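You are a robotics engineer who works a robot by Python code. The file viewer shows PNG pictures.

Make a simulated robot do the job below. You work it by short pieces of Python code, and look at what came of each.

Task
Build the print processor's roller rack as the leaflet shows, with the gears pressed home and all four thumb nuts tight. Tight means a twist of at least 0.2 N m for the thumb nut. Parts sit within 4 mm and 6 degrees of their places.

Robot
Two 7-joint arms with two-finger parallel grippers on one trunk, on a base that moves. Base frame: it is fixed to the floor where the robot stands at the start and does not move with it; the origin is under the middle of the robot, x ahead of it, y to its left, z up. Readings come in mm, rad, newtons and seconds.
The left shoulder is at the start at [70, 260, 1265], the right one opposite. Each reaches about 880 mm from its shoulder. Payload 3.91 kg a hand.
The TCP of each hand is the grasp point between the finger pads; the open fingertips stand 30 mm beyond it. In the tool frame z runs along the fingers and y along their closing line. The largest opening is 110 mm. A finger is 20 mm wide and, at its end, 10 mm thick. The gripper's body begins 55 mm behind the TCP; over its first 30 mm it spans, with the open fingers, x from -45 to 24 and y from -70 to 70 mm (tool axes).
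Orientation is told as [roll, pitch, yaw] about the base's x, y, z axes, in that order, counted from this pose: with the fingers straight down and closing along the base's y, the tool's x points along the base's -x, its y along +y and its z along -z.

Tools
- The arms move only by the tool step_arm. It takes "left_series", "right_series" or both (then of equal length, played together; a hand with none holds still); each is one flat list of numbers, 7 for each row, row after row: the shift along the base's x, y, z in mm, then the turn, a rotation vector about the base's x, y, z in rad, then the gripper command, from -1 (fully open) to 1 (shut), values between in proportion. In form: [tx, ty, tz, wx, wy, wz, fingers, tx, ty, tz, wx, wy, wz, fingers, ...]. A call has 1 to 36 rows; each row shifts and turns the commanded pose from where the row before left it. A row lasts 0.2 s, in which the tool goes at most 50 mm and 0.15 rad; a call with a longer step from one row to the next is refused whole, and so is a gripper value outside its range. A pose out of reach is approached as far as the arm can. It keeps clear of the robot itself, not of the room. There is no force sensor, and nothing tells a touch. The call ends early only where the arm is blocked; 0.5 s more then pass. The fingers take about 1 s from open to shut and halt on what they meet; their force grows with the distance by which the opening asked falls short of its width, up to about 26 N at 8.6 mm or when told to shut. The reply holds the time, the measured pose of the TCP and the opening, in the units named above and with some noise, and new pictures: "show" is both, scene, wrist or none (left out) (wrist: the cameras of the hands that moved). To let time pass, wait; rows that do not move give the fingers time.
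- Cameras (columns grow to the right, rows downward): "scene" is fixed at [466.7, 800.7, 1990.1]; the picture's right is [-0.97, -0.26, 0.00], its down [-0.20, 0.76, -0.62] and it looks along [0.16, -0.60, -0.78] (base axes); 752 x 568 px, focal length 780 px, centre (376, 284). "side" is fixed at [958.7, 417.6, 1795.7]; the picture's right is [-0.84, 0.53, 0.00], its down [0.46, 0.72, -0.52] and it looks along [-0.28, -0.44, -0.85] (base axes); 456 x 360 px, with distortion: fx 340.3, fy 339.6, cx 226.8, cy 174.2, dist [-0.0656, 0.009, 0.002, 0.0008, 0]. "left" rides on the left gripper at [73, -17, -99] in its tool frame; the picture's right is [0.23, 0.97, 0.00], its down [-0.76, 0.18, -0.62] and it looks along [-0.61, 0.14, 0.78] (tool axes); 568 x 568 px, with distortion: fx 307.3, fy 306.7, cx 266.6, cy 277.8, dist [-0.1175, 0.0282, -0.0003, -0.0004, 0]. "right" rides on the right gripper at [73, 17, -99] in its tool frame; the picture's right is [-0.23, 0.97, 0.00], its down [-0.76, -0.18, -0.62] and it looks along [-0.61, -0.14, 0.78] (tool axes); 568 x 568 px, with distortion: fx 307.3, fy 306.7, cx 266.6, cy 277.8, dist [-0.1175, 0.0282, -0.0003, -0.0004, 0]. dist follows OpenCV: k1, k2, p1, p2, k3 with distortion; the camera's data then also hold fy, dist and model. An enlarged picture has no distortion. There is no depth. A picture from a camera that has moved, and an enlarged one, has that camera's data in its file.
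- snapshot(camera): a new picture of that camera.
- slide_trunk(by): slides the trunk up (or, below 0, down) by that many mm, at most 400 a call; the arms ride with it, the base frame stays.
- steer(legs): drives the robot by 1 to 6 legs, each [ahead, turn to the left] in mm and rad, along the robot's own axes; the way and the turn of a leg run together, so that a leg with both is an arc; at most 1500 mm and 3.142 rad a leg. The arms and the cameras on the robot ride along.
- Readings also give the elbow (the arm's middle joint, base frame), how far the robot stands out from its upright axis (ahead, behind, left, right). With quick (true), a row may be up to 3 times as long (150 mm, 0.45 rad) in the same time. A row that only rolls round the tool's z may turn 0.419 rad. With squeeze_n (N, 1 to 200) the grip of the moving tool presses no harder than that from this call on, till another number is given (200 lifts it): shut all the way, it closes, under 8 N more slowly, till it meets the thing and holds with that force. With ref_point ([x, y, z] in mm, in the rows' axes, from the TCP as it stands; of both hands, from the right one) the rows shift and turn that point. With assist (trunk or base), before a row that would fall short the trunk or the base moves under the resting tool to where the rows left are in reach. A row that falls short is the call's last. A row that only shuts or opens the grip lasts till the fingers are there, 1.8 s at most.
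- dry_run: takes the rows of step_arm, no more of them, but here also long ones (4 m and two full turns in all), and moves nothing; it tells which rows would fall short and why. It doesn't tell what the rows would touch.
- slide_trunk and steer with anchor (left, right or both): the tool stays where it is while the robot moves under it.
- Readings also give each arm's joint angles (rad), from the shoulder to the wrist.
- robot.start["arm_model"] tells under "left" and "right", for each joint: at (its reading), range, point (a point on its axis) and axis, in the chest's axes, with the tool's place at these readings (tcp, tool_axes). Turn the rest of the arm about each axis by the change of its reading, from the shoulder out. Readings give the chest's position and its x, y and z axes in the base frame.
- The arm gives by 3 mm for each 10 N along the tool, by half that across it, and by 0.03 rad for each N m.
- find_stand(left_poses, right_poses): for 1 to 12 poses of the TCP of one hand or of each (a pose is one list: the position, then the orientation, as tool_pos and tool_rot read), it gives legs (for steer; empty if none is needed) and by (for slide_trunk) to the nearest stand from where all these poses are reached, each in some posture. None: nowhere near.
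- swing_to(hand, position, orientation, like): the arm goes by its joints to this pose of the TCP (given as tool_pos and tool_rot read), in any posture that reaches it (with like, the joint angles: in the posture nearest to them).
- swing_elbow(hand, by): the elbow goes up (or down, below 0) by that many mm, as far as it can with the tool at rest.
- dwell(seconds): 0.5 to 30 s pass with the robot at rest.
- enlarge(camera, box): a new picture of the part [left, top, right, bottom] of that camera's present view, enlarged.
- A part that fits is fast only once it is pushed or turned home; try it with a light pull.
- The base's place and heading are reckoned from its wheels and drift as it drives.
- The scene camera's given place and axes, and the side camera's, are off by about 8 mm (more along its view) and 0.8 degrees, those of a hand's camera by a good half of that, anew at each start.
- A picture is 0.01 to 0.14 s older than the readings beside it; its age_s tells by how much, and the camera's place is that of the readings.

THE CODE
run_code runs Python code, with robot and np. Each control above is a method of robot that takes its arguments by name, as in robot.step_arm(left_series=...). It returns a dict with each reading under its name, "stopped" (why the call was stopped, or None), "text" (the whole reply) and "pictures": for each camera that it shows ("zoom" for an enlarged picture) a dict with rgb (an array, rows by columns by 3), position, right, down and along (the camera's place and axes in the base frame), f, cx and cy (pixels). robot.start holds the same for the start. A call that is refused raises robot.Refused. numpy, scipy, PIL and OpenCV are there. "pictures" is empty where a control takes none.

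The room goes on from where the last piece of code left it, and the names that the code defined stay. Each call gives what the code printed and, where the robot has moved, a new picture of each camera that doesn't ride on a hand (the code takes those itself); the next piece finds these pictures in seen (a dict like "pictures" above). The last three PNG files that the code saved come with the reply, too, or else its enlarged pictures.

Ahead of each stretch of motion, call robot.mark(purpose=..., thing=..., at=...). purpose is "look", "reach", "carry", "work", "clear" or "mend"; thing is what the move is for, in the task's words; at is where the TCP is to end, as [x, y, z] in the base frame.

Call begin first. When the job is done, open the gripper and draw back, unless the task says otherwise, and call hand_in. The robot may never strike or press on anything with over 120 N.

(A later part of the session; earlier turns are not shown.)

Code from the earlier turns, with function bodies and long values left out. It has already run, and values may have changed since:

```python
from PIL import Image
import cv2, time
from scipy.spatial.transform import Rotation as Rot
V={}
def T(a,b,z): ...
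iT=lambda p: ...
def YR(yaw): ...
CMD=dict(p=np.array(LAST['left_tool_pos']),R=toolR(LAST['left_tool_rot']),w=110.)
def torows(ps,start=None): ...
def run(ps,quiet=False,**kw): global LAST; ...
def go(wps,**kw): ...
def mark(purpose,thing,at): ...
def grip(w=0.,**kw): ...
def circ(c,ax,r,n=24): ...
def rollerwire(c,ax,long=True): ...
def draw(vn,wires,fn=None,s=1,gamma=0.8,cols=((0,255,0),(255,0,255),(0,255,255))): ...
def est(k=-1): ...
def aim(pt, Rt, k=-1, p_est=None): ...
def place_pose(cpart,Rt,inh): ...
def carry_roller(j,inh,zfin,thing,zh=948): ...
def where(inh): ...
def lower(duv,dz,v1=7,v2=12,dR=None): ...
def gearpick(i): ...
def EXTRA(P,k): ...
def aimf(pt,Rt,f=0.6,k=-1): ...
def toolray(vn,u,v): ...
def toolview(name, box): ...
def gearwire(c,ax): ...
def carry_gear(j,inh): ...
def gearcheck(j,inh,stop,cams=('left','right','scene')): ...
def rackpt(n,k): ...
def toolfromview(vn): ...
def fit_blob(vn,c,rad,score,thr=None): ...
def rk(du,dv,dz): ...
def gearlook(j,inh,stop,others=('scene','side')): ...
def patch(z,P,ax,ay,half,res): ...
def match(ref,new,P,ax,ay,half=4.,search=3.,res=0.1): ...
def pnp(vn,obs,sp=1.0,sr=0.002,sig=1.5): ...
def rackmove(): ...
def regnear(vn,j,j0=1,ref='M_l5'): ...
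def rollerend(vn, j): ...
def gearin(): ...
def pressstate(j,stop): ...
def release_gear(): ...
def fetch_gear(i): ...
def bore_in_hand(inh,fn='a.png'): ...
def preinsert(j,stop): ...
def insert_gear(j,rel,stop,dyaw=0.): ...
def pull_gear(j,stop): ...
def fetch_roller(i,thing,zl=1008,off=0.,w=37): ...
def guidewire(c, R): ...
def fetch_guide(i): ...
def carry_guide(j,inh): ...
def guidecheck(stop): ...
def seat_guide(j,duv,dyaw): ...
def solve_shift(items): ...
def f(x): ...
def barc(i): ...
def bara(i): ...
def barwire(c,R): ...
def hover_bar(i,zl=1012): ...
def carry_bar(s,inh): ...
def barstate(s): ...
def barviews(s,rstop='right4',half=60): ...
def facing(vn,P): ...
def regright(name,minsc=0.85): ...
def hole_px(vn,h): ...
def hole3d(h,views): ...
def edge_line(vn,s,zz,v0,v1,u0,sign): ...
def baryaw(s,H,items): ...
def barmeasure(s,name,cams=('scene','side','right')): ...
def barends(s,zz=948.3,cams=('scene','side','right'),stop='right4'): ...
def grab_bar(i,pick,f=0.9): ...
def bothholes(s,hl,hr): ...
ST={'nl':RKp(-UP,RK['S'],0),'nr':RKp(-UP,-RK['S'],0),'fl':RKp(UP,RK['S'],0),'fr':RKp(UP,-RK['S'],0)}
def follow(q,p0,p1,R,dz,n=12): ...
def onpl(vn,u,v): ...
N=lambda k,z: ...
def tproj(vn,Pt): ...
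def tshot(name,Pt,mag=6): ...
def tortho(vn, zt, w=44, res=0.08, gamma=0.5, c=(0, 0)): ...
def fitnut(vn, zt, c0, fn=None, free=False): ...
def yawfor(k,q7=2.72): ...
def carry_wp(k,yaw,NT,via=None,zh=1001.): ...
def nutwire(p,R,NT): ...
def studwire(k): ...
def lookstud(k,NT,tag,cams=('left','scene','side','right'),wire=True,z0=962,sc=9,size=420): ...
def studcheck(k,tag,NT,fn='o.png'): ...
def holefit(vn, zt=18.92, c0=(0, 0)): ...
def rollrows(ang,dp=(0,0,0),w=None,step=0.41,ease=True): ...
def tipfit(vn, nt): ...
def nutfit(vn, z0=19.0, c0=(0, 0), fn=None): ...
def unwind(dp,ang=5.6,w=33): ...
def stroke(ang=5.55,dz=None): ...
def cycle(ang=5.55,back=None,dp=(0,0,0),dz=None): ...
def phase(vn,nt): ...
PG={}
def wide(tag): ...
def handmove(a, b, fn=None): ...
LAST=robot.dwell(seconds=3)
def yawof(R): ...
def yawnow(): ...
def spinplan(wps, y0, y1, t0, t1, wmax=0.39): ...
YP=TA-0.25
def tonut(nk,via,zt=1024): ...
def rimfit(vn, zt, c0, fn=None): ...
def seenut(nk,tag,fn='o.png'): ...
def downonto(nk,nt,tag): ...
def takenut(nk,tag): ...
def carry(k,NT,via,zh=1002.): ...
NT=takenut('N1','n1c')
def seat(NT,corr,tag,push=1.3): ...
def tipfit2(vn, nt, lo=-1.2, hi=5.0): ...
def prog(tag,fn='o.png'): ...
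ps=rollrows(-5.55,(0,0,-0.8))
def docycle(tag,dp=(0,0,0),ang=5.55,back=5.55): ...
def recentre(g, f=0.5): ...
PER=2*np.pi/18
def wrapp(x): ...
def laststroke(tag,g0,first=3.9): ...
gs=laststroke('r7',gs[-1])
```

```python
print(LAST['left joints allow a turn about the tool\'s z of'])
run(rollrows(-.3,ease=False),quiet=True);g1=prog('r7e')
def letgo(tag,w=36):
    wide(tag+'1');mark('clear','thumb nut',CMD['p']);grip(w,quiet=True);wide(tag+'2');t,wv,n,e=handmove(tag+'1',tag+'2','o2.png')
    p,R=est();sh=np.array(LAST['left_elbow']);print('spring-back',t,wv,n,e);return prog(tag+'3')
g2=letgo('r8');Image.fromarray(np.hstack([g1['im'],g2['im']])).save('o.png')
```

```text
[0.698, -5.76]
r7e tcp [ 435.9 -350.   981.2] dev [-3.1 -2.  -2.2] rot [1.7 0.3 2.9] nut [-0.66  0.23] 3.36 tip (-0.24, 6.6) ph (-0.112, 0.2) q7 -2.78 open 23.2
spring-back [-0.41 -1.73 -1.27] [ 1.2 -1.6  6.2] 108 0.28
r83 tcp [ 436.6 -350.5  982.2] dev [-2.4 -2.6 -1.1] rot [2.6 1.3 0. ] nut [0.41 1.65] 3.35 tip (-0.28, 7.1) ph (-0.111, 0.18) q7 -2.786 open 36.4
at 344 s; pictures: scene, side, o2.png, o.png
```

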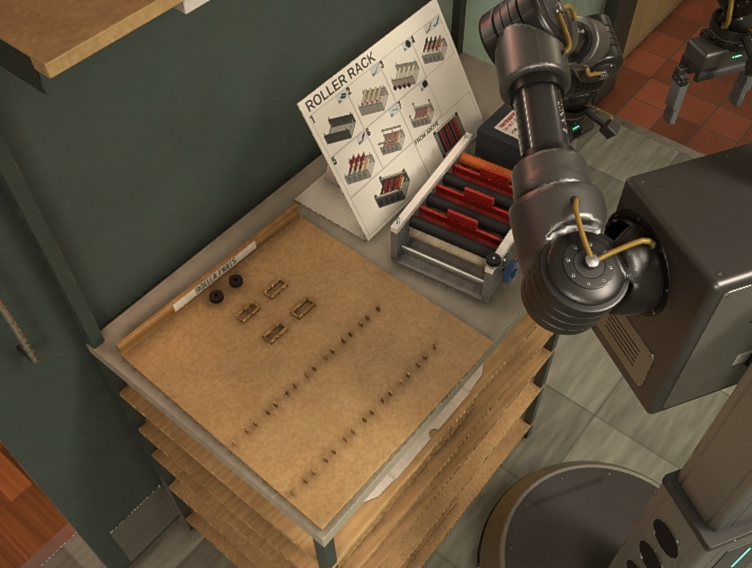

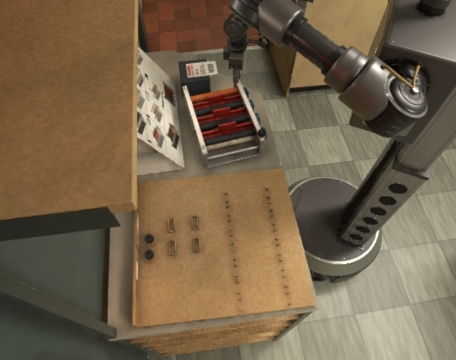

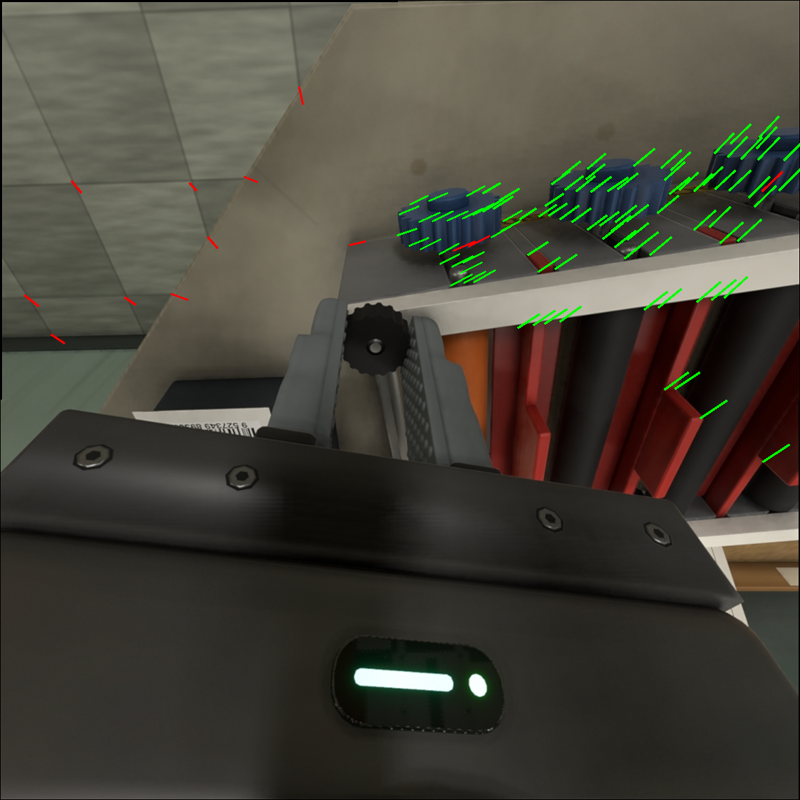

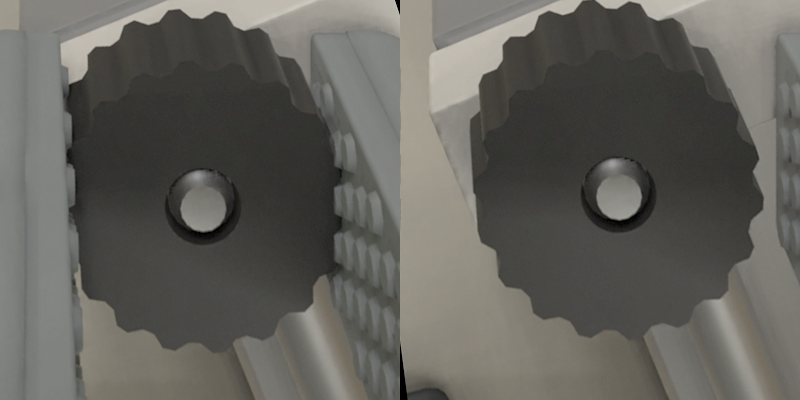

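```python
p,R=est();d=R@np.array([0,1.0,0]);d[2]=0
ps=rollrows(3.1,d,w=33);k=dict(ps[-1]);k['w']=0.;ps+=[k];mark('work','thumb nut',ps[-1]['p']);run(ps,quiet=True);gs=[prog('r9a')]
def nip(tag,gs,n):
    cnt=0
    for i in range(n):
        run(rollrows(-.5,ease=False),quiet=True);gs.append(prog(tag+'%d'%i))
        slip=(-(gs[-1]['ph'][0]-gs[-2]['ph'][0])+.03)%PER-.03
        print('   slip (mod 0.349) %.3f; a full slip reads 0.151'%slip)
        if slip>.09 and i>0: break
    Image.fromarray(np.hstack([x['im'] for x in gs[-4:]])).save('o.png');return gs
gs=nip('r9',gs,6)
```

```text
r9a tcp [ 438.2 -349.9  982. ] dev [-1.4 -2.8 -1.4] rot [ 1.6 -2.4  2.7] nut [-2.49  0.15] 3.41 tip (-0.28, 10.4) ph (-0.153, 0.21) q7 0.094 open 23.8
r90 tcp [ 436.9 -349.5  981.4] dev [-2.7 -2.3 -1.9] rot [-0.   1.6  2.1] nut [-1.81  0.19] 3.41 tip (-0.4, 9.9) ph (0.097, 0.15) q7 -0.344 open 24.6
   slip (mod 0.349) 0.099; a full slip reads 0.151
r91 tcp [ 436.6 -351.2  981.3] dev [-3.  -4.  -2.1] rot [-2.4  3.2 10.8] nut [-3.21  0.13] 2.89 tip (-1.2, 5.8) ph (0.07, 0.05) q7 -0.787 open 23.6
   slip (mod 0.349) 0.027; a full slip reads 0.151
r92 tcp [ 436.1 -350.7  982.1] dev [-3.5 -3.6 -1.2] rot [-2.3  1.5  1.3] nut [-2.77  0.22] 3.39 tip (-0.3, 7.2) ph (-0.064, 0.13) q7 -1.262 open 24.5
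   slip (mod 0.349) 0.134; a full slip reads 0.151
at 349 s; pictures: scene, side, o.png
```

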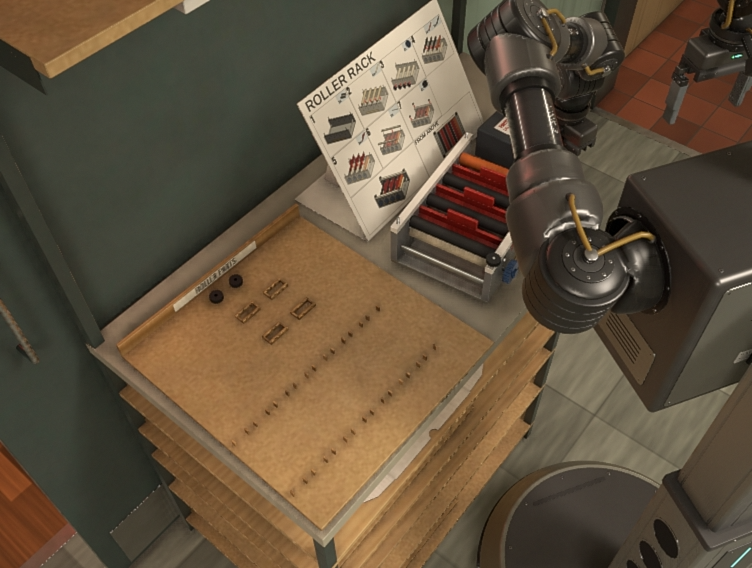

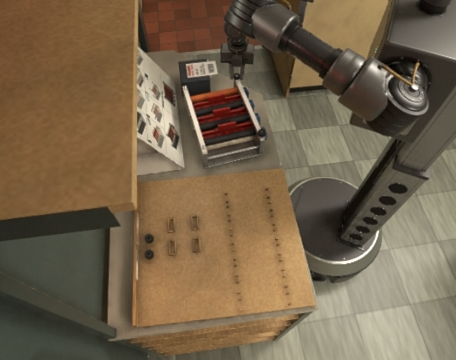

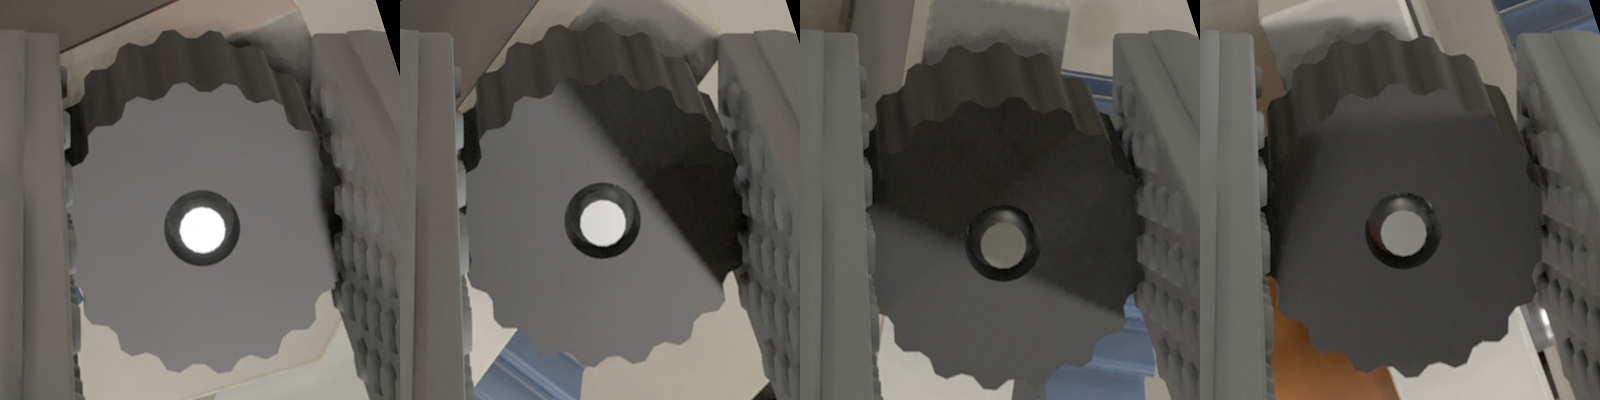

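```python
def worldphase(t,c0=None):
    nt,rh=rimfit(t,18.92,c0 if c0 is not None else PG[t]['nt'][:2]);ph=phase(t,nt);p,R=toolfromview(t);y=yawof(R)
    return round(float((ph[0]-y)%PER),3),ph[1],nt[:2].round(1).tolist(),round(float(rh),2),tipfit2(t,nt)[0],round(float(y),3)
for t in('k5b','k5c','k5d','k5e','k6a','k6b','k6c','r7a','r7b','r7c','r7d','r7e','r83','r9a','r90','r91','r92'): print(t,worldphase(t))
```

```text
k5b (0.303, 0.21, [0.2, 0.1], 3.41, -0.04, 2.793)
k5c (0.038, 0.21, [0.1, 0.1], 3.4, -0.22, 0.949)
k5d (0.094, 0.18, [-0.2, 0.2], 3.41, -0.36, -0.895)
k5e (0.099, 0.18, [-0.8, 1.8], 3.41, -0.28, -0.909)
k6a (0.094, 0.21, [-0.4, 0.0], 3.38, -0.34, 0.091)
k6b (0.342, 0.21, [-0.3, 0.0], 3.36, -0.34, -0.365)
k6c (0.342, 0.21, [-0.6, -0.7], 3.37, -0.38, -0.375)
r7a (0.187, 0.12, [-0.2, 0.2], 3.41, -0.24, 1.141)
r7b (0.325, 0.11, [-0.4, 0.2], 3.41, -0.28, 0.638)
r7c (0.113, 0.11, [-0.6, 0.2], 3.4, -0.28, 0.139)
r7d (0.245, 0.2, [-0.6, 0.2], 3.37, -0.2, -0.355)
r7e (0.199, 0.2, [-0.7, 0.2], 3.36, -0.22, -0.66)
r83 (0.203, 0.18, [0.4, 1.7], 3.35, -0.28, -0.663)
r9a (0.2, 0.21, [-2.5, 0.1], 3.41, -0.28, 2.44)
r90 (0.252, 0.15, [-1.8, 0.2], 3.41, -0.38, 1.939)
r91 (0.032, 0.16, [-3.9, 0.2], 3.4, -0.34, 1.448)
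r92 (0.044, 0.13, [-2.8, 0.2], 3.4, -0.32, 0.939)
at 349 s; pictures: none, as the robot has not moved
```

```python
mark('clear','thumb nut',CMD['p']+[0,0,40]);grip(38,quiet=True);g=prog('r93',None);print(worldphase('r93'))
ps=tonut('N2',[dict(p=T(650,330,1015),r=110)]);print(yawnow(),len(ps),[iT(k['p']).round(0).tolist() for k in ps[:4]+ps[-5:]])
t=robot.dry_run(left_series=torows(ps))['text'];print(t)
if t.startswith('every'):
    mark('reach','thumb nut',ps[-1]['p']);run(ps,quick=True);nt=seenut('N2','n2a')
```

```text
r93 tcp [ 437.7 -350.1  980.9] dev [-1.9 -2.9 -2.5] rot [-1.8  2.4  0.6] nut [-1.97  1.44] 3.43 tip (-0.4, 7.0) ph (-0.063, 0.13) q7 -1.264 open 38.5
(0.047, 0.14, [-2.0, 1.5], 3.42, -0.4, 0.938)
-5.345933511281801 22 [[545.0, -128.0, 994.0], [546.0, -127.0, 1015.0], [549.0, -112.0, 1024.0], [558.0, -73.0, 1023.0], [846.0, 403.0, 964.0], [863.0, 409.0, 951.0], [869.0, 412.0, 938.0], [871.0, 414.0, 922.0], [871.0, 414.0, 912.0]]
every row is in reach
t 354.8 cmd [964.71   4.88 912.  ] read-cmd [-2.31 -0.78 -4.5 ] [-0.4  4.2 -1.5] cam-cmd [-2.55 -0.22 -4.75] [-0.6  7.1  1.6] open 38.5 
  q [1.548, 0.838, -2.15, 0.798, -1.108, 0.396, 1.888] elbow [771.4, 129.6, 1255.2] chest [144.2, 100.9, 1277.4]
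N2 predicted [-1.49 -0.04 35.46] seen [-0.89  0.62 35.46] 3.36 tcp [962.28   4.38 907.37]
at 355 s; pictures: scene, side, o.png
```

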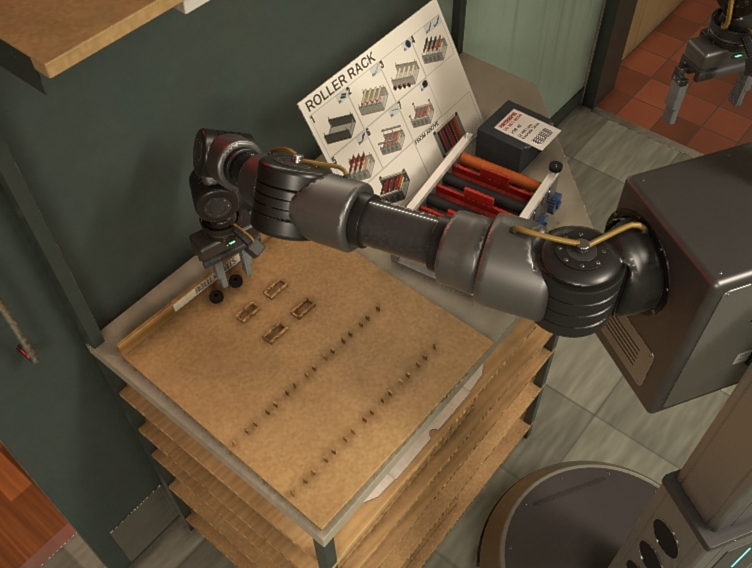

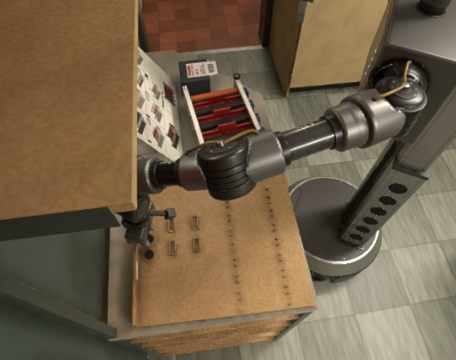

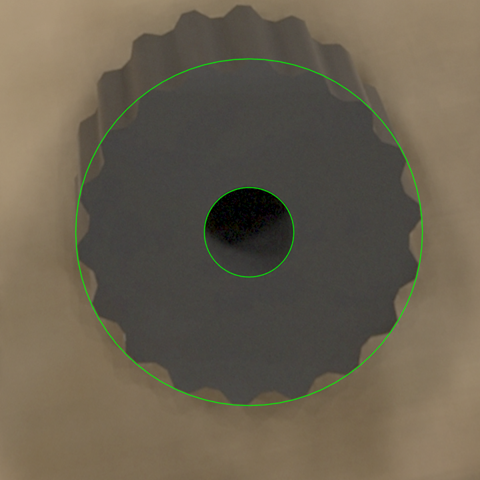

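```python
def downonto(nk,nt,tag,w=34):
    p,R=est();d=R@np.array([nt[0],nt[1],0.]);d[2]=0
    tp=CMD['p']+d*0.85;tp[2]=891.3-(p[2]-CMD['p'][2]);mark('reach','thumb nut',tp)
    go([dict(p=np.r_[tp[:2],CMD['p'][2]-6],v=7,r=3,w=w),dict(p=tp,v=7)]);return seenut(nk,tag)
nt=downonto('N2',nt,'n2b')
assert np.linalg.norm(nt[:2])<2 and 17<nt[2]<21
NT=takenut('N2','n2c')
assert 22<LAST['left_opening']<26 and np.linalg.norm(NT[:2])<2
def carry(k,NT,via,zh=1001.,q7=2.84):
    yaw,q=yawfor(k,q7);R=YR(yaw);tp=ST[k]-R@np.array([NT[0],NT[1],0])+[2.2,2.0,0];tp[2]=zh-(est()[0][2]-CMD['p'][2])
    a=CMD['p'].copy();a[2]=972
    wp=[dict(p=a,r=40,v=32)]+via+[dict(p=tp+[0,0,17],r=15),dict(p=tp,v=10)]
    ps=spinplan(wp,yawnow(),yaw,.15,.85,wmax=.14);print(k,'yaw',yaw,q,len(ps),[iT(x['p']).round(0).tolist() for x in ps]);t=robot.dry_run(left_series=torows(ps))['text'];print(t)
    return ps,t
ps,t=carry('fl',NT,[dict(p=T(720,290,1020),r=70)],zh=1003)
if t.startswith('every'):
    mark('carry','thumb nut',ps[-1]['p']);run(ps)
    p,R=est();print('nut bottom - stud tip',p+R@(NT+[0,0,13.3])-ST['fl']-[0,0,963.2])
    lookstud('fl',NT,'f1',cams=('scene','side','right'));Image.open('o.png').save('o2.png');S=studcheck('fl','f1t',NT)
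```

```text
t 355.6 cmd [965.63   4.81 895.93] read-cmd [-1.83 -3.91 -3.23] [-0.4  4.2 -1.5] cam-cmd [-2.69 -4.23 -2.9 ] [-1.   6.1 -2. ] open 34.5 
  q [1.504, 0.812, -2.152, 0.745, -1.082, 0.417, 1.881] elbow [767.9, 118.7, 1242.0] chest [144.2, 100.9, 1277.4]
N2 predicted [ 1.73  2.02 20.95] seen [ 1.16  2.04 20.95] 3.37 tcp [963.37   0.74 892.86]
Traceback (most recent call last):
  File "code148", line 6, in <module>
    assert np.linalg.norm(nt[:2])<2 and 17<nt[2]<21
           ^^^^^^^^^^^^^^^^^^^^^^^^^^^^^^^^^^^^^^^^
AssertionError
at 356 s; pictures: scene, side, o.png
```

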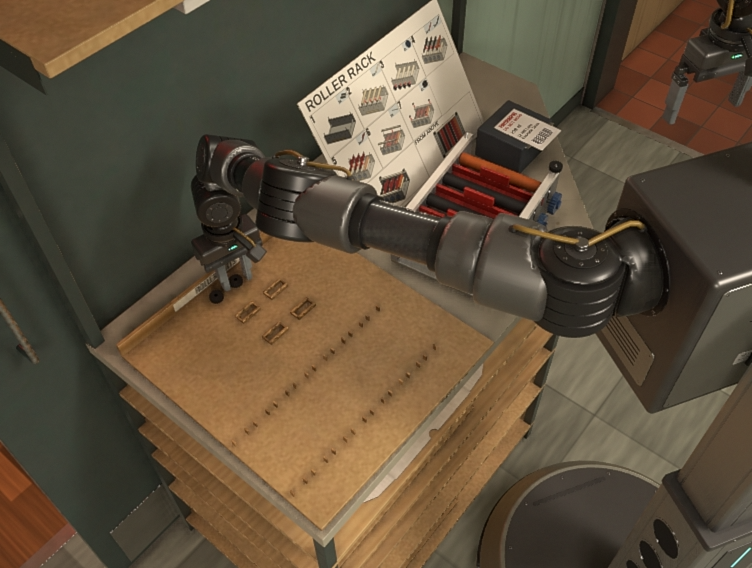

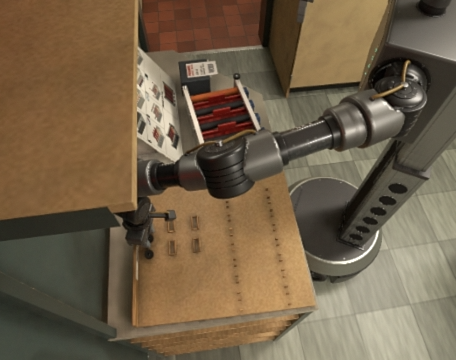

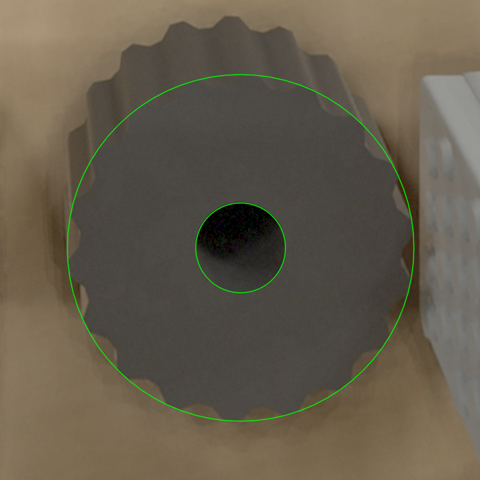

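```python
p,R=est();d=R@np.array([.8,1.4,0.]);d[2]=-1.8;mark('reach','thumb nut',CMD['p']+d);go([dict(p=CMD['p']+d,v=3)],quiet=True)
NT=takenut('N2','n2c')
assert 22<LAST['left_opening']<26 and np.linalg.norm(NT[:2])<2
def carry(k,NT,via,zh=1001.,q7=2.84):
    yaw,q=yawfor(k,q7);R=YR(yaw);tp=ST[k]-R@np.array([NT[0],NT[1],0])+[2.2,2.0,0];tp[2]=zh-(est()[0][2]-CMD['p'][2])
    a=CMD['p'].copy();a[2]=972
    wp=[dict(p=a,r=40,v=32)]+via+[dict(p=tp+[0,0,17],r=15),dict(p=tp,v=10)]
    ps=spinplan(wp,yawnow(),yaw,.15,.85,wmax=.14);print(k,'yaw',yaw,q,len(ps),[iT(x['p']).round(0).tolist() for x in ps]);t=robot.dry_run(left_series=torows(ps))['text'];print(t)
    return ps,t
ps,t=carry('fl',NT,[dict(p=T(720,290,1020),r=70)],zh=1003)
if t.startswith('every'):
    mark('carry','thumb nut',ps[-1]['p']);run(ps)
    p,R=est();print('nut bottom - stud tip',p+R@(NT+[0,0,13.3])-ST['fl']-[0,0,963.2])
    lookstud('fl',NT,'f1',cams=('scene','side','right'));Image.open('o.png').save('o2.png');S=studcheck('fl','f1t',NT)
```

```text
gripped [ 0.13  0.03 20.06] 3.38 open 24.0
fl yaw -0.7808364784660891 [ 1.8   0.69 -2.03  1.81 -1.23  0.1  -3.1 ] 14 [[872.0, 416.0, 904.0], [872.0, 416.0, 929.0], [868.0, 413.0, 955.0], [855.0, 402.0, 974.0], [826.0, 378.0, 987.0], [794.0, 351.0, 997.0], [762.0, 324.0, 1007.0], [734.0, 294.0, 1015.0], [714.0, 259.0, 1020.0], [701.0, 219.0, 1021.0], [692.0, 187.0, 1022.0], [688.0, 173.0, 1018.0], [687.0, 170.0, 1012.0], [687.0, 170.0, 1005.0]]
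every row is in reach
t 360.1 cmd [ 694.33 -138.2  1005.16] read-cmd [-3.03 -4.1  -2.06] [ 0.7  0.7 -1.2] cam-cmd [-3.06 -3.57 -1.69] [2.6 2.  0.4] open 24.3 
  q [1.812, 0.695, -2.0, 1.819, -1.264, 0.115, 2.843] elbow [752.6, 78.6, 1335.0] chest [143.8, 100.2, 1275.0]
nut bottom - stud tip [-0.89 -1.78  6.73]
stud foot predicted in tool [ 0.71  1.92 54.29] nut [ 0.13  0.03 20.06]
at 360 s; pictures: scene, side, o1.png, o2.png, o.png
```

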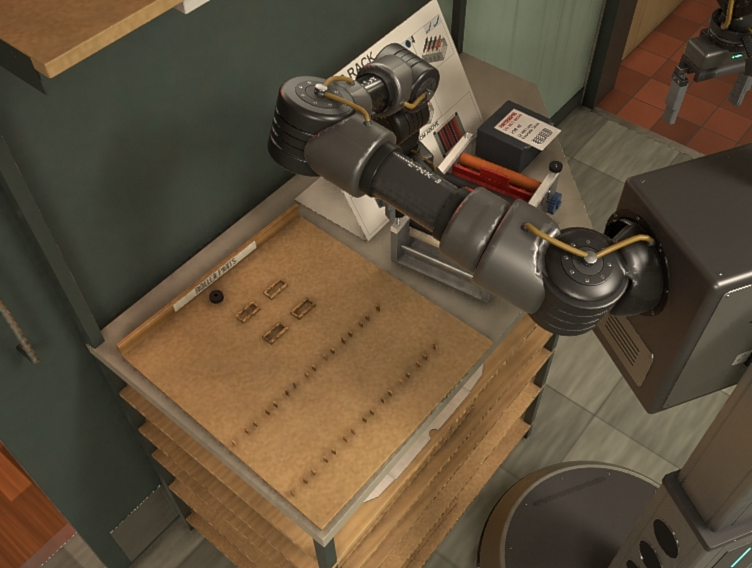

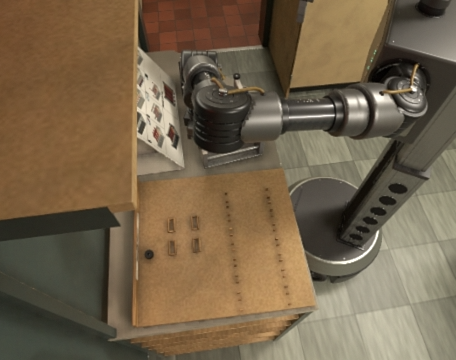

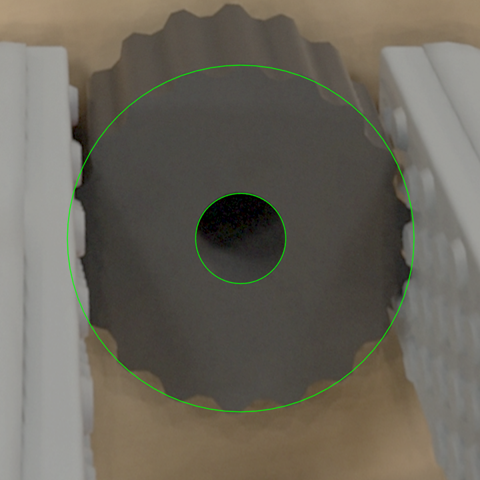

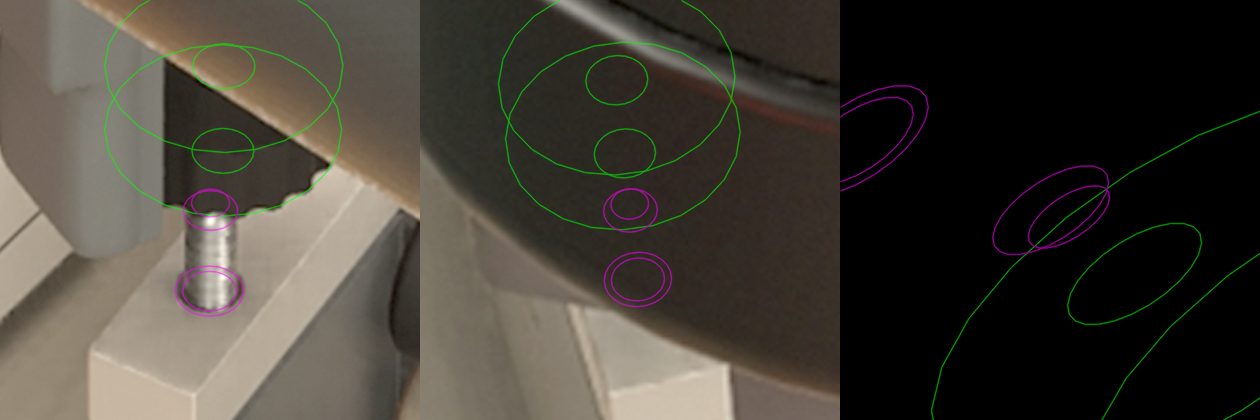

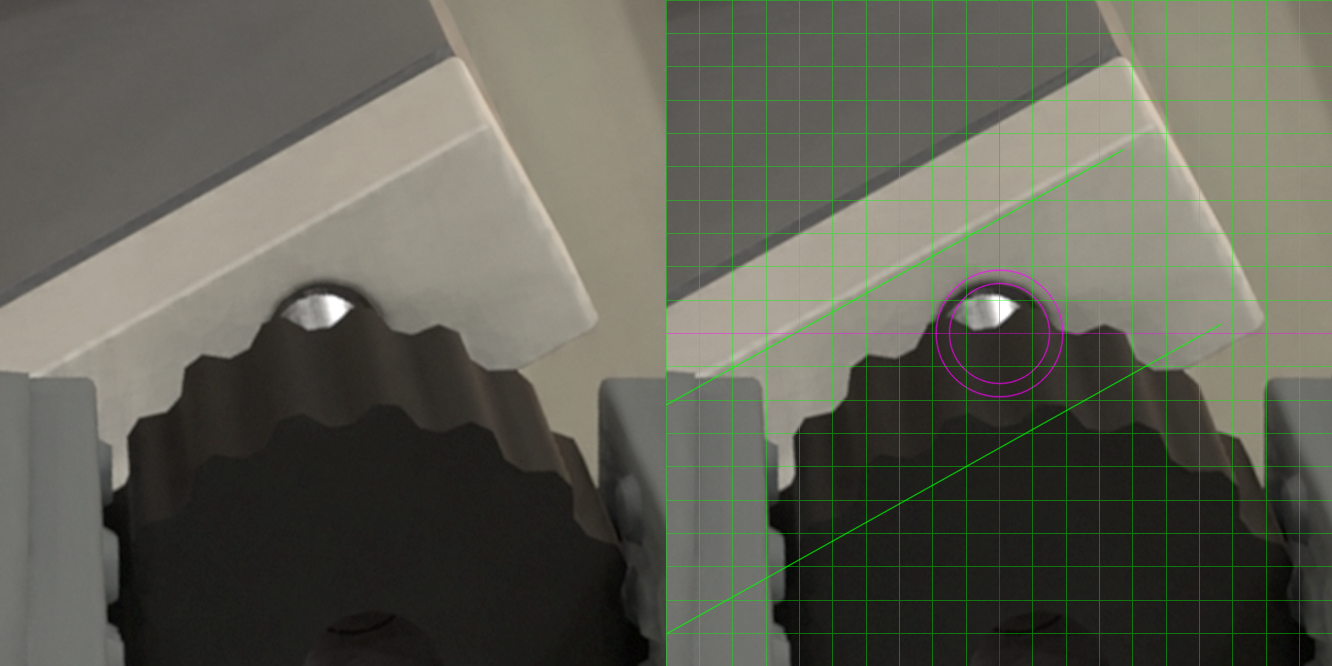

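```python
p,R=est();d=R@np.array([.25,1.2,0]);d[2]=-4.3;mark('carry','thumb nut',CMD['p']+d);go([dict(p=CMD['p']+d,v=3)])
p,R=est();print('nut bottom - stud tip',p+R@(NT+[0,0,13.3])-ST['fl']-[0,0,963.2])
lookstud('fl',NT,'f2',cams=('scene','left'));Image.open('o.png').save('o2.png');S=studcheck('fl','f2t',NT)
```

```text
t 360.8 cmd [ 695.   -137.17 1000.86] read-cmd [-3.8  -3.23 -2.26] [ 0.7  0.7 -1.2] cam-cmd [-3.02 -3.26 -0.08] [ 1.2  2.7 -0.1] open 24.3 
  q [1.805, 0.695, -2.0, 1.82, -1.258, 0.108, 2.841] elbow [755.2, 78.0, 1333.7] chest [143.8, 100.4, 1275.0]
nut bottom - stud tip [-0.6  -0.19  3.13]
stud foot predicted in tool [-0.19  0.59 50.69] nut [ 0.13  0.03 20.06]
at 361 s; pictures: scene, side, o2.png, o.png
```

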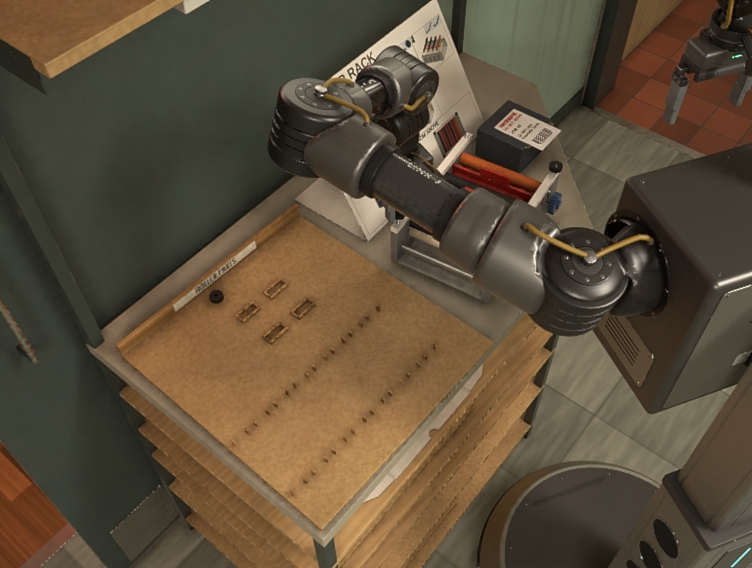

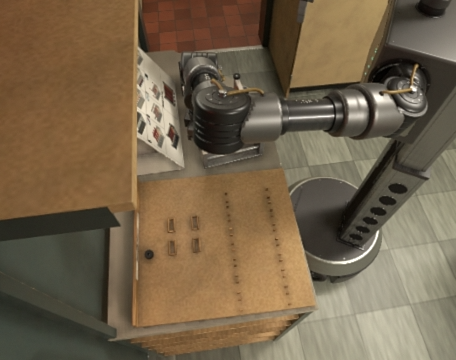

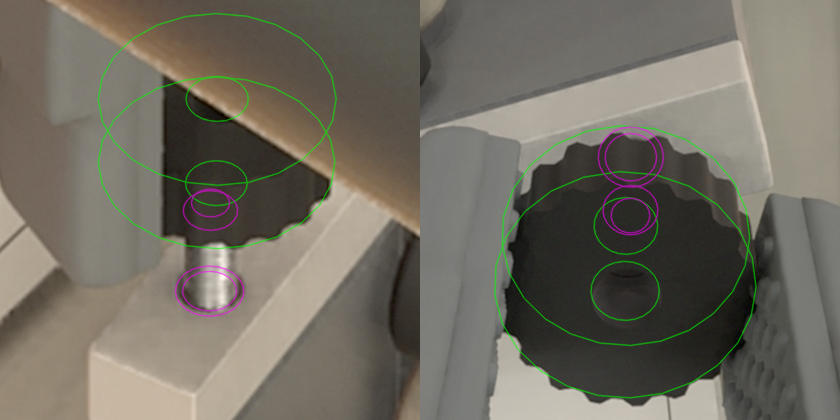

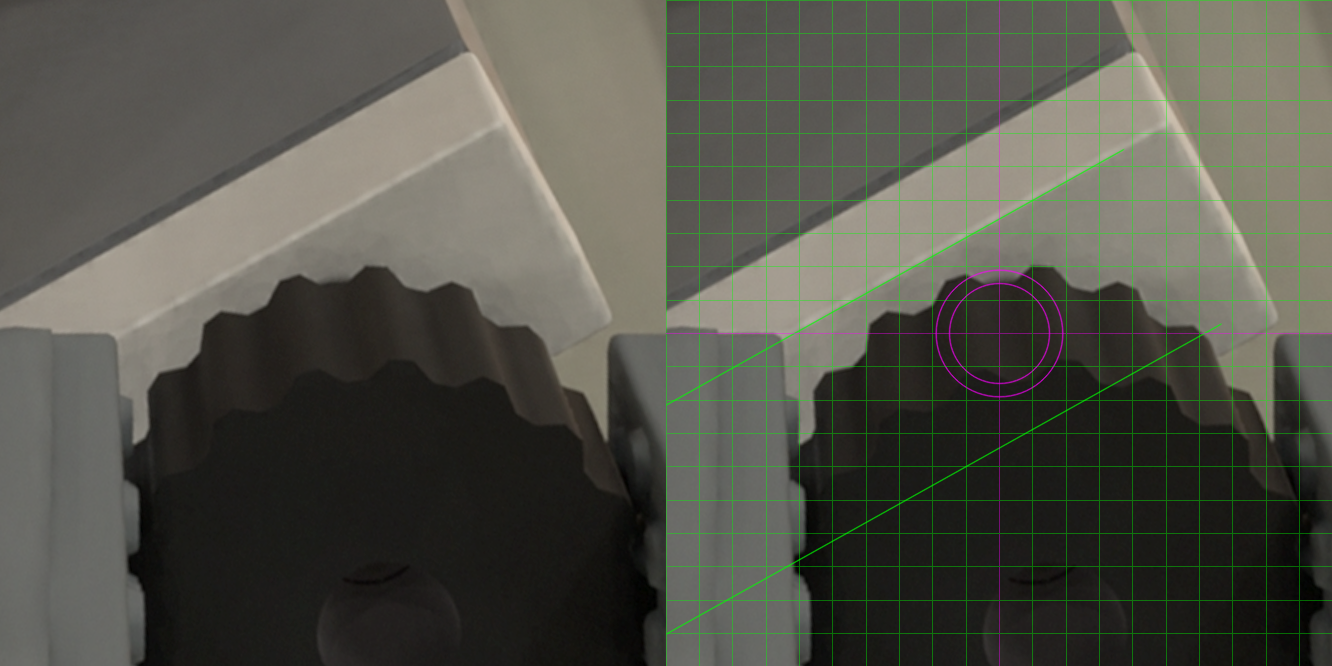

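```python
def seat(NT,corr,tag,push=1.3,first=1.5):
    p,R=est();d=R@np.array([corr[0],corr[1],0]);d[2]=0
    zc=986.5-18.92+NT[2];tp=CMD['p']+d;tp[2]=zc-(p[2]-CMD['p'][2])-push;mark('carry','thumb nut',tp)
    go([dict(p=CMD['p']+d-[0,0,first],v=2.5),dict(p=tp,v=2.5)]);return prog(tag)
g=seat(NT,(-.3,.6),'f3');print(LAST['left joints allow a turn about the tool\'s z of'])
assert 3.2<g['tip']<4.2 and abs(g['rh']-3.39)<.12
ps=rollrows(-5.7,(0,0,-0.8));t=robot.dry_run(left_series=torows(ps))['text'];print(t);assert t.startswith('every')
mark('work','thumb nut',ps[-1]['p']);run(ps,quiet=True);g2=prog('f4');print(LAST['left joints allow a turn about the tool\'s z of'])
Image.fromarray(np.hstack([g['im'],g2['im']])).save('o.png')
```

```text
t 362.2 cmd [ 695.63 -136.95  987.51] read-cmd [-3.03 -3.25 -0.21] [-1.4  1.4 -0.2] cam-cmd [-3.54 -4.37  1.12] [-0.4  3.   1. ] open 24.0 
  q [1.777, 0.696, -2.004, 1.806, -1.241, 0.087, 2.829] elbow [753.4, 75.3, 1324.5] chest [143.7, 100.5, 1275.5]
f3 tcp [ 692.3 -140.8  988. ] dev [-3.3 -3.8  0.5] rot [-0.9  2.2  0.4] nut [ 1.05 -0.15] 3.4 tip (3.8, 4.1) ph (0.028, 0.2) q7 2.829 open 24.0
[5.934, -0.175]
every row is in reach
f4 tcp [ 692.  -140.9  986.2] dev [-3.7 -3.9 -0.5] rot [-2.5  4.5 -1.6] nut [ 0.3  -0.14] 3.4 tip (2.82, 7.9) ph (-0.055, 0.22) q7 -2.826 open 22.9
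[0.175, -5.934]
at 366 s; pictures: scene, side, o.png
```

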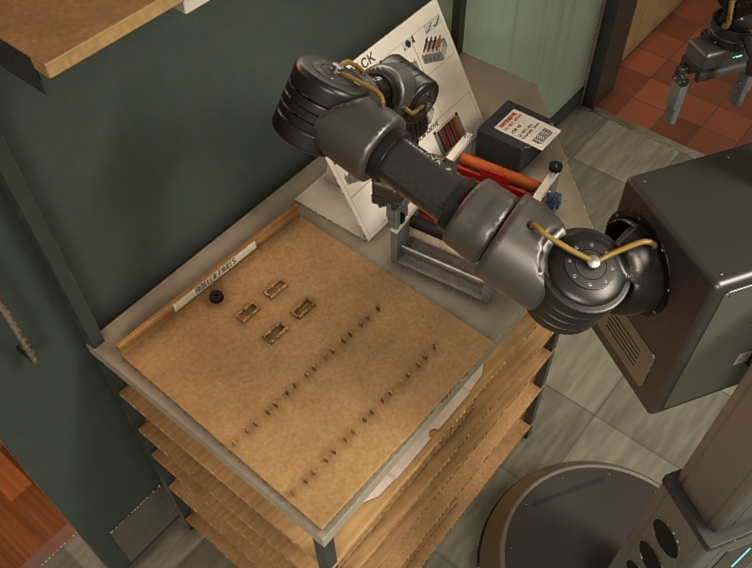

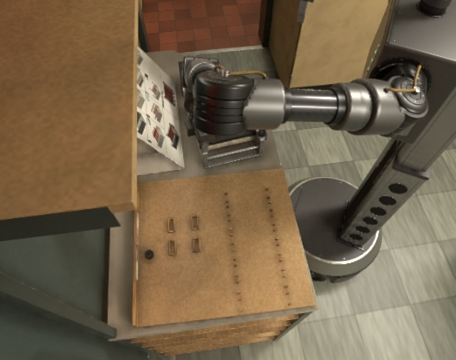

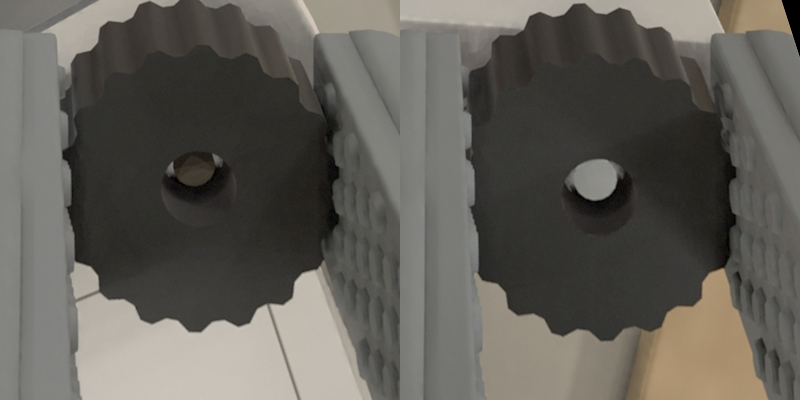

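```python
gs=[docycle('f5',(0,0,1.2),5.5,5.5)]
for t in('f6','f7'):
    assert gs[-1]['tip']>.9 and np.linalg.norm(gs[-1]['nt'][:2])<2.2
    gs.append(docycle(t,recentre(gs[-1]),5.5,5.5))
Image.fromarray(np.hstack([x['im'] for x in gs])).save('o.png')
```

```text
f5 tcp [ 692.2 -139.4  983.9] dev [-3.4 -2.5 -3.1] rot [-2.  -0.3 -7.3] nut [-0.5   0.18] 3.4 tip (1.98, 6.9) ph (-0.155, 0.21) q7 -2.833 open 22.9
f6 tcp [ 691.8 -139.8  983.6] dev [-3.8 -2.8 -3.2] rot [-3.7  3.5 -4. ] nut [-0.1   0.01] 3.4 tip (1.04, 7.3) ph (0.104, 0.2) q7 -2.824 open 22.9
f7 tcp [ 692.1 -140.1  981.7] dev [-3.6 -3.2 -4.3] rot [-5.1  3.3 -1.8] nut [-1.51  0.18] 3.43 tip (0.22, 7.2) ph (0.017, 0.2) q7 -2.831 open 22.9
at 389 s; pictures: scene, side, o.png
```

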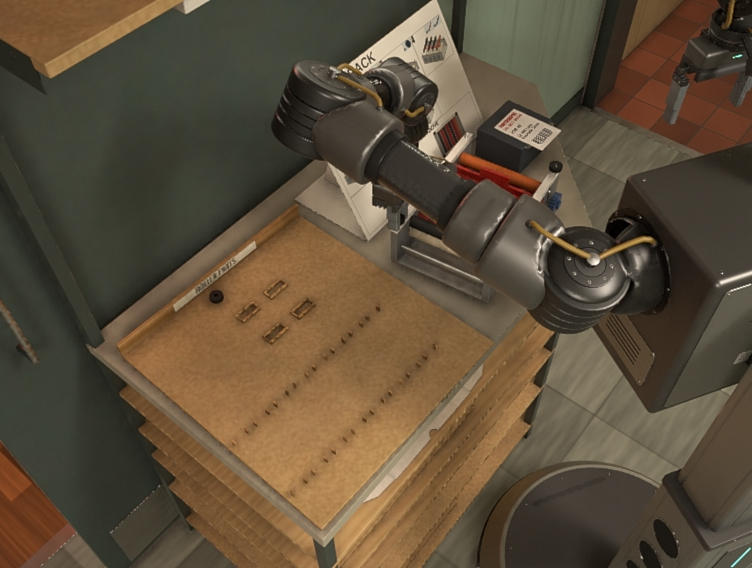

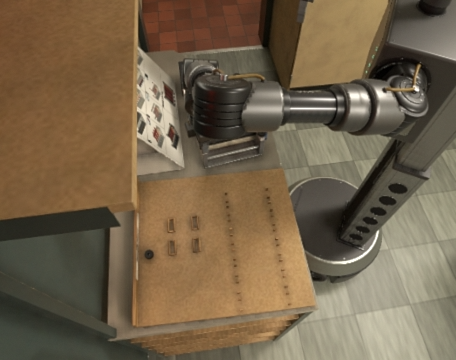

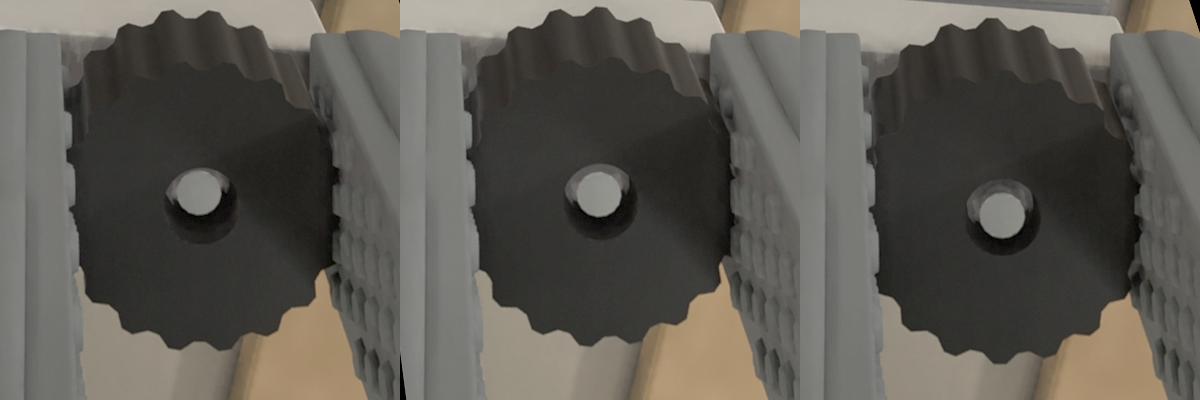

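```python
g=docycle('f8',recentre(gs[-1])+[0,0,.3],5.58,5.5);print(worldphase('f8'),LAST['left joints allow a turn about the tool\'s z of'])
wide('f81');mark('work','thumb nut',CMD['p']);grip(33,quiet=True);wide('f82');print('spring-back',handmove('f81','f82'));g2=prog('f9');print(worldphase('f9'))
Image.fromarray(np.hstack([g['im'],g2['im']])).save('o.png')
```

```text
f8 tcp [ 692.6 -140.4  982. ] dev [-3.  -3.4 -4.4] rot [-2.4 -1.5  8.8] nut [0.22 0.18] 3.37 tip (-0.3, 6.5) ph (-0.112, 0.21) q7 -2.885 open 22.9
(0.159, 0.21, [0.2, 0.2], 3.37, -0.26, -0.271) [0.175, -5.934]
spring-back (array([0.55, 1.31, 0.29]), array([ 0. ,  1.5, 16.6]), 130, 0.71)
f9 tcp [ 692.9 -138.2  981. ] dev [-2.7 -1.2 -5.4] rot [-3.3  0.3 -3.8] nut [-0.63 -1.14] 3.34 tip (-0.2, 6.7) ph (-0.121, 0.22) q7 -2.899 open 33.3
(0.161, 0.22, [-0.6, -1.1], 3.35, -0.22, -0.282)
at 397 s; pictures: scene, side, o.png
```

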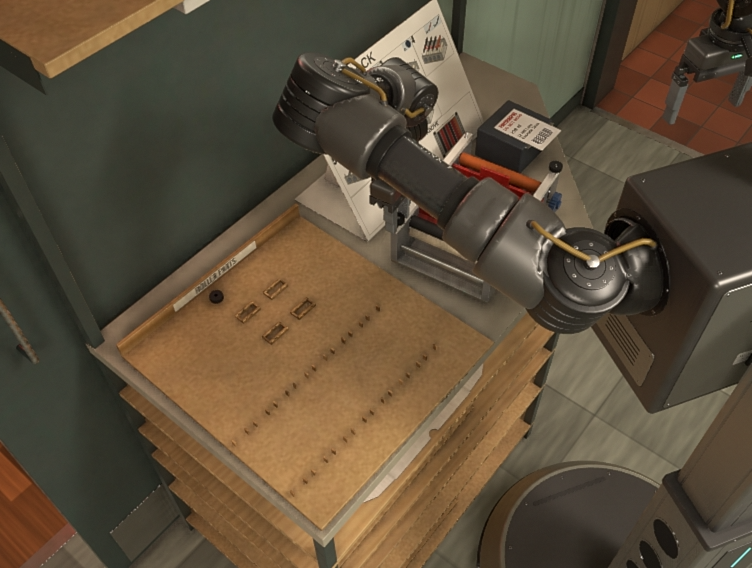

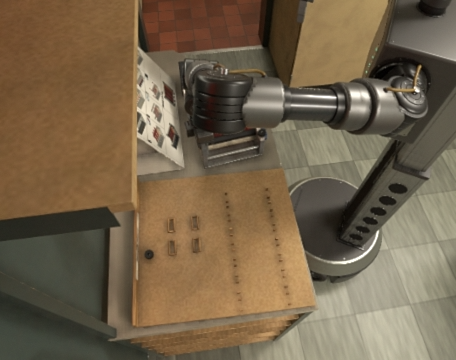

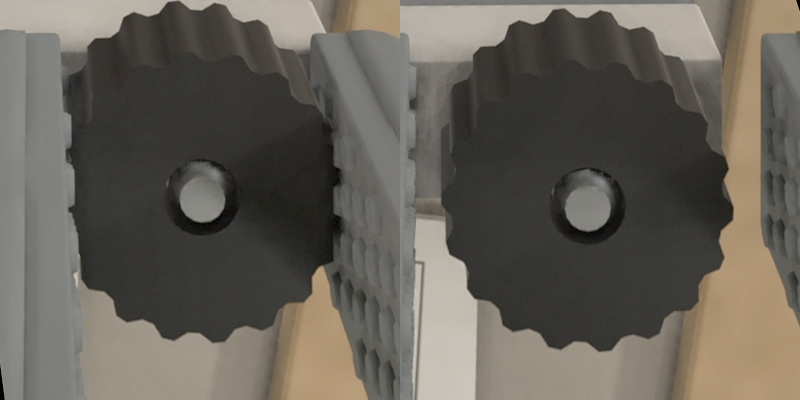

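```python
def tonut(nk,via,zt=1028):
    a=CMD['p'].copy();a[2]=zt
    return spinplan([dict(p=a,r=14,v=22,w=38)]+via+[dict(p=N(nk,964),r=36),dict(p=N(nk,917)+[2,2.5,0],v=18)],yawnow(),YP,.1,.88,wmax=.36)
ps=tonut('N3',[dict(p=T(715,330,1020),r=80)]);print(yawnow(),len(ps),[(*iT(k['p']).round(0).tolist(),round(float(yawof(k['R'])),1)) for k in ps])
t=robot.dry_run(left_series=torows(ps))['text'];print(t)
if t.startswith('every') and len(ps)<=36:
    mark('reach','thumb nut',ps[-1]['p']);run(ps,quick=True);nt=seenut('N3','n3a')
```

```text
-6.560836478466089 27 [(688.0, 171.0, 997.0, -0.3), (688.0, 171.0, 1014.0, -0.3), (689.0, 177.0, 1026.0, -0.3), (692.0, 193.0, 1027.0, -0.2), (694.0, 210.0, 1026.0, -0.0), (698.0, 227.0, 1025.0, 0.2), (700.0, 244.0, 1024.0, 0.5), (704.0, 262.0, 1023.0, 0.9), (708.0, 278.0, 1022.0, 1.2), (713.0, 294.0, 1020.0, 1.6), (719.0, 309.0, 1018.0, 1.9), (727.0, 324.0, 1016.0, 2.2), (736.0, 337.0, 1012.0, 2.6), (745.0, 350.0, 1009.0, 2.9), (756.0, 362.0, 1005.0, -3.0), (768.0, 374.0, 1001.0, -2.7), (781.0, 385.0, 996.0, -2.3), (794.0, 396.0, 992.0, -2.0), (807.0, 407.0, 987.0, -1.7), (820.0, 418.0, 982.0, -1.3), (833.0, 428.0, 978.0, -1.0), (846.0, 439.0, 973.0, -0.8), (857.0, 448.0, 966.0, -0.7), (865.0, 456.0, 956.0, -0.7), (870.0, 460.0, 944.0, -0.7), (871.0, 462.0, 927.0, -0.7), (871.0, 463.0, 917.0, -0.7)]
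every row is in reach
t 403.0 cmd [985.55  49.28 917.  ] read-cmd [-4.05 -1.58 -3.6 ] [ 0.4  3.6 -3.5] cam-cmd [-3.69 -3.1  -3.06] [ 0.   5.4 -3.4] open 38.0 
  q [1.484, 0.881, -1.998, 0.646, -1.215, 0.356, 1.667] elbow [770.9, 140.8, 1243.2] chest [145.5, 101.3, 1277.7]
N3 predicted [-1.69  1.18 41.8 ] seen [-1.28  1.15 41.8 ] 3.37 tcp [981.68  46.94 913.67]
at 403 s; pictures: scene, side, o.png
```

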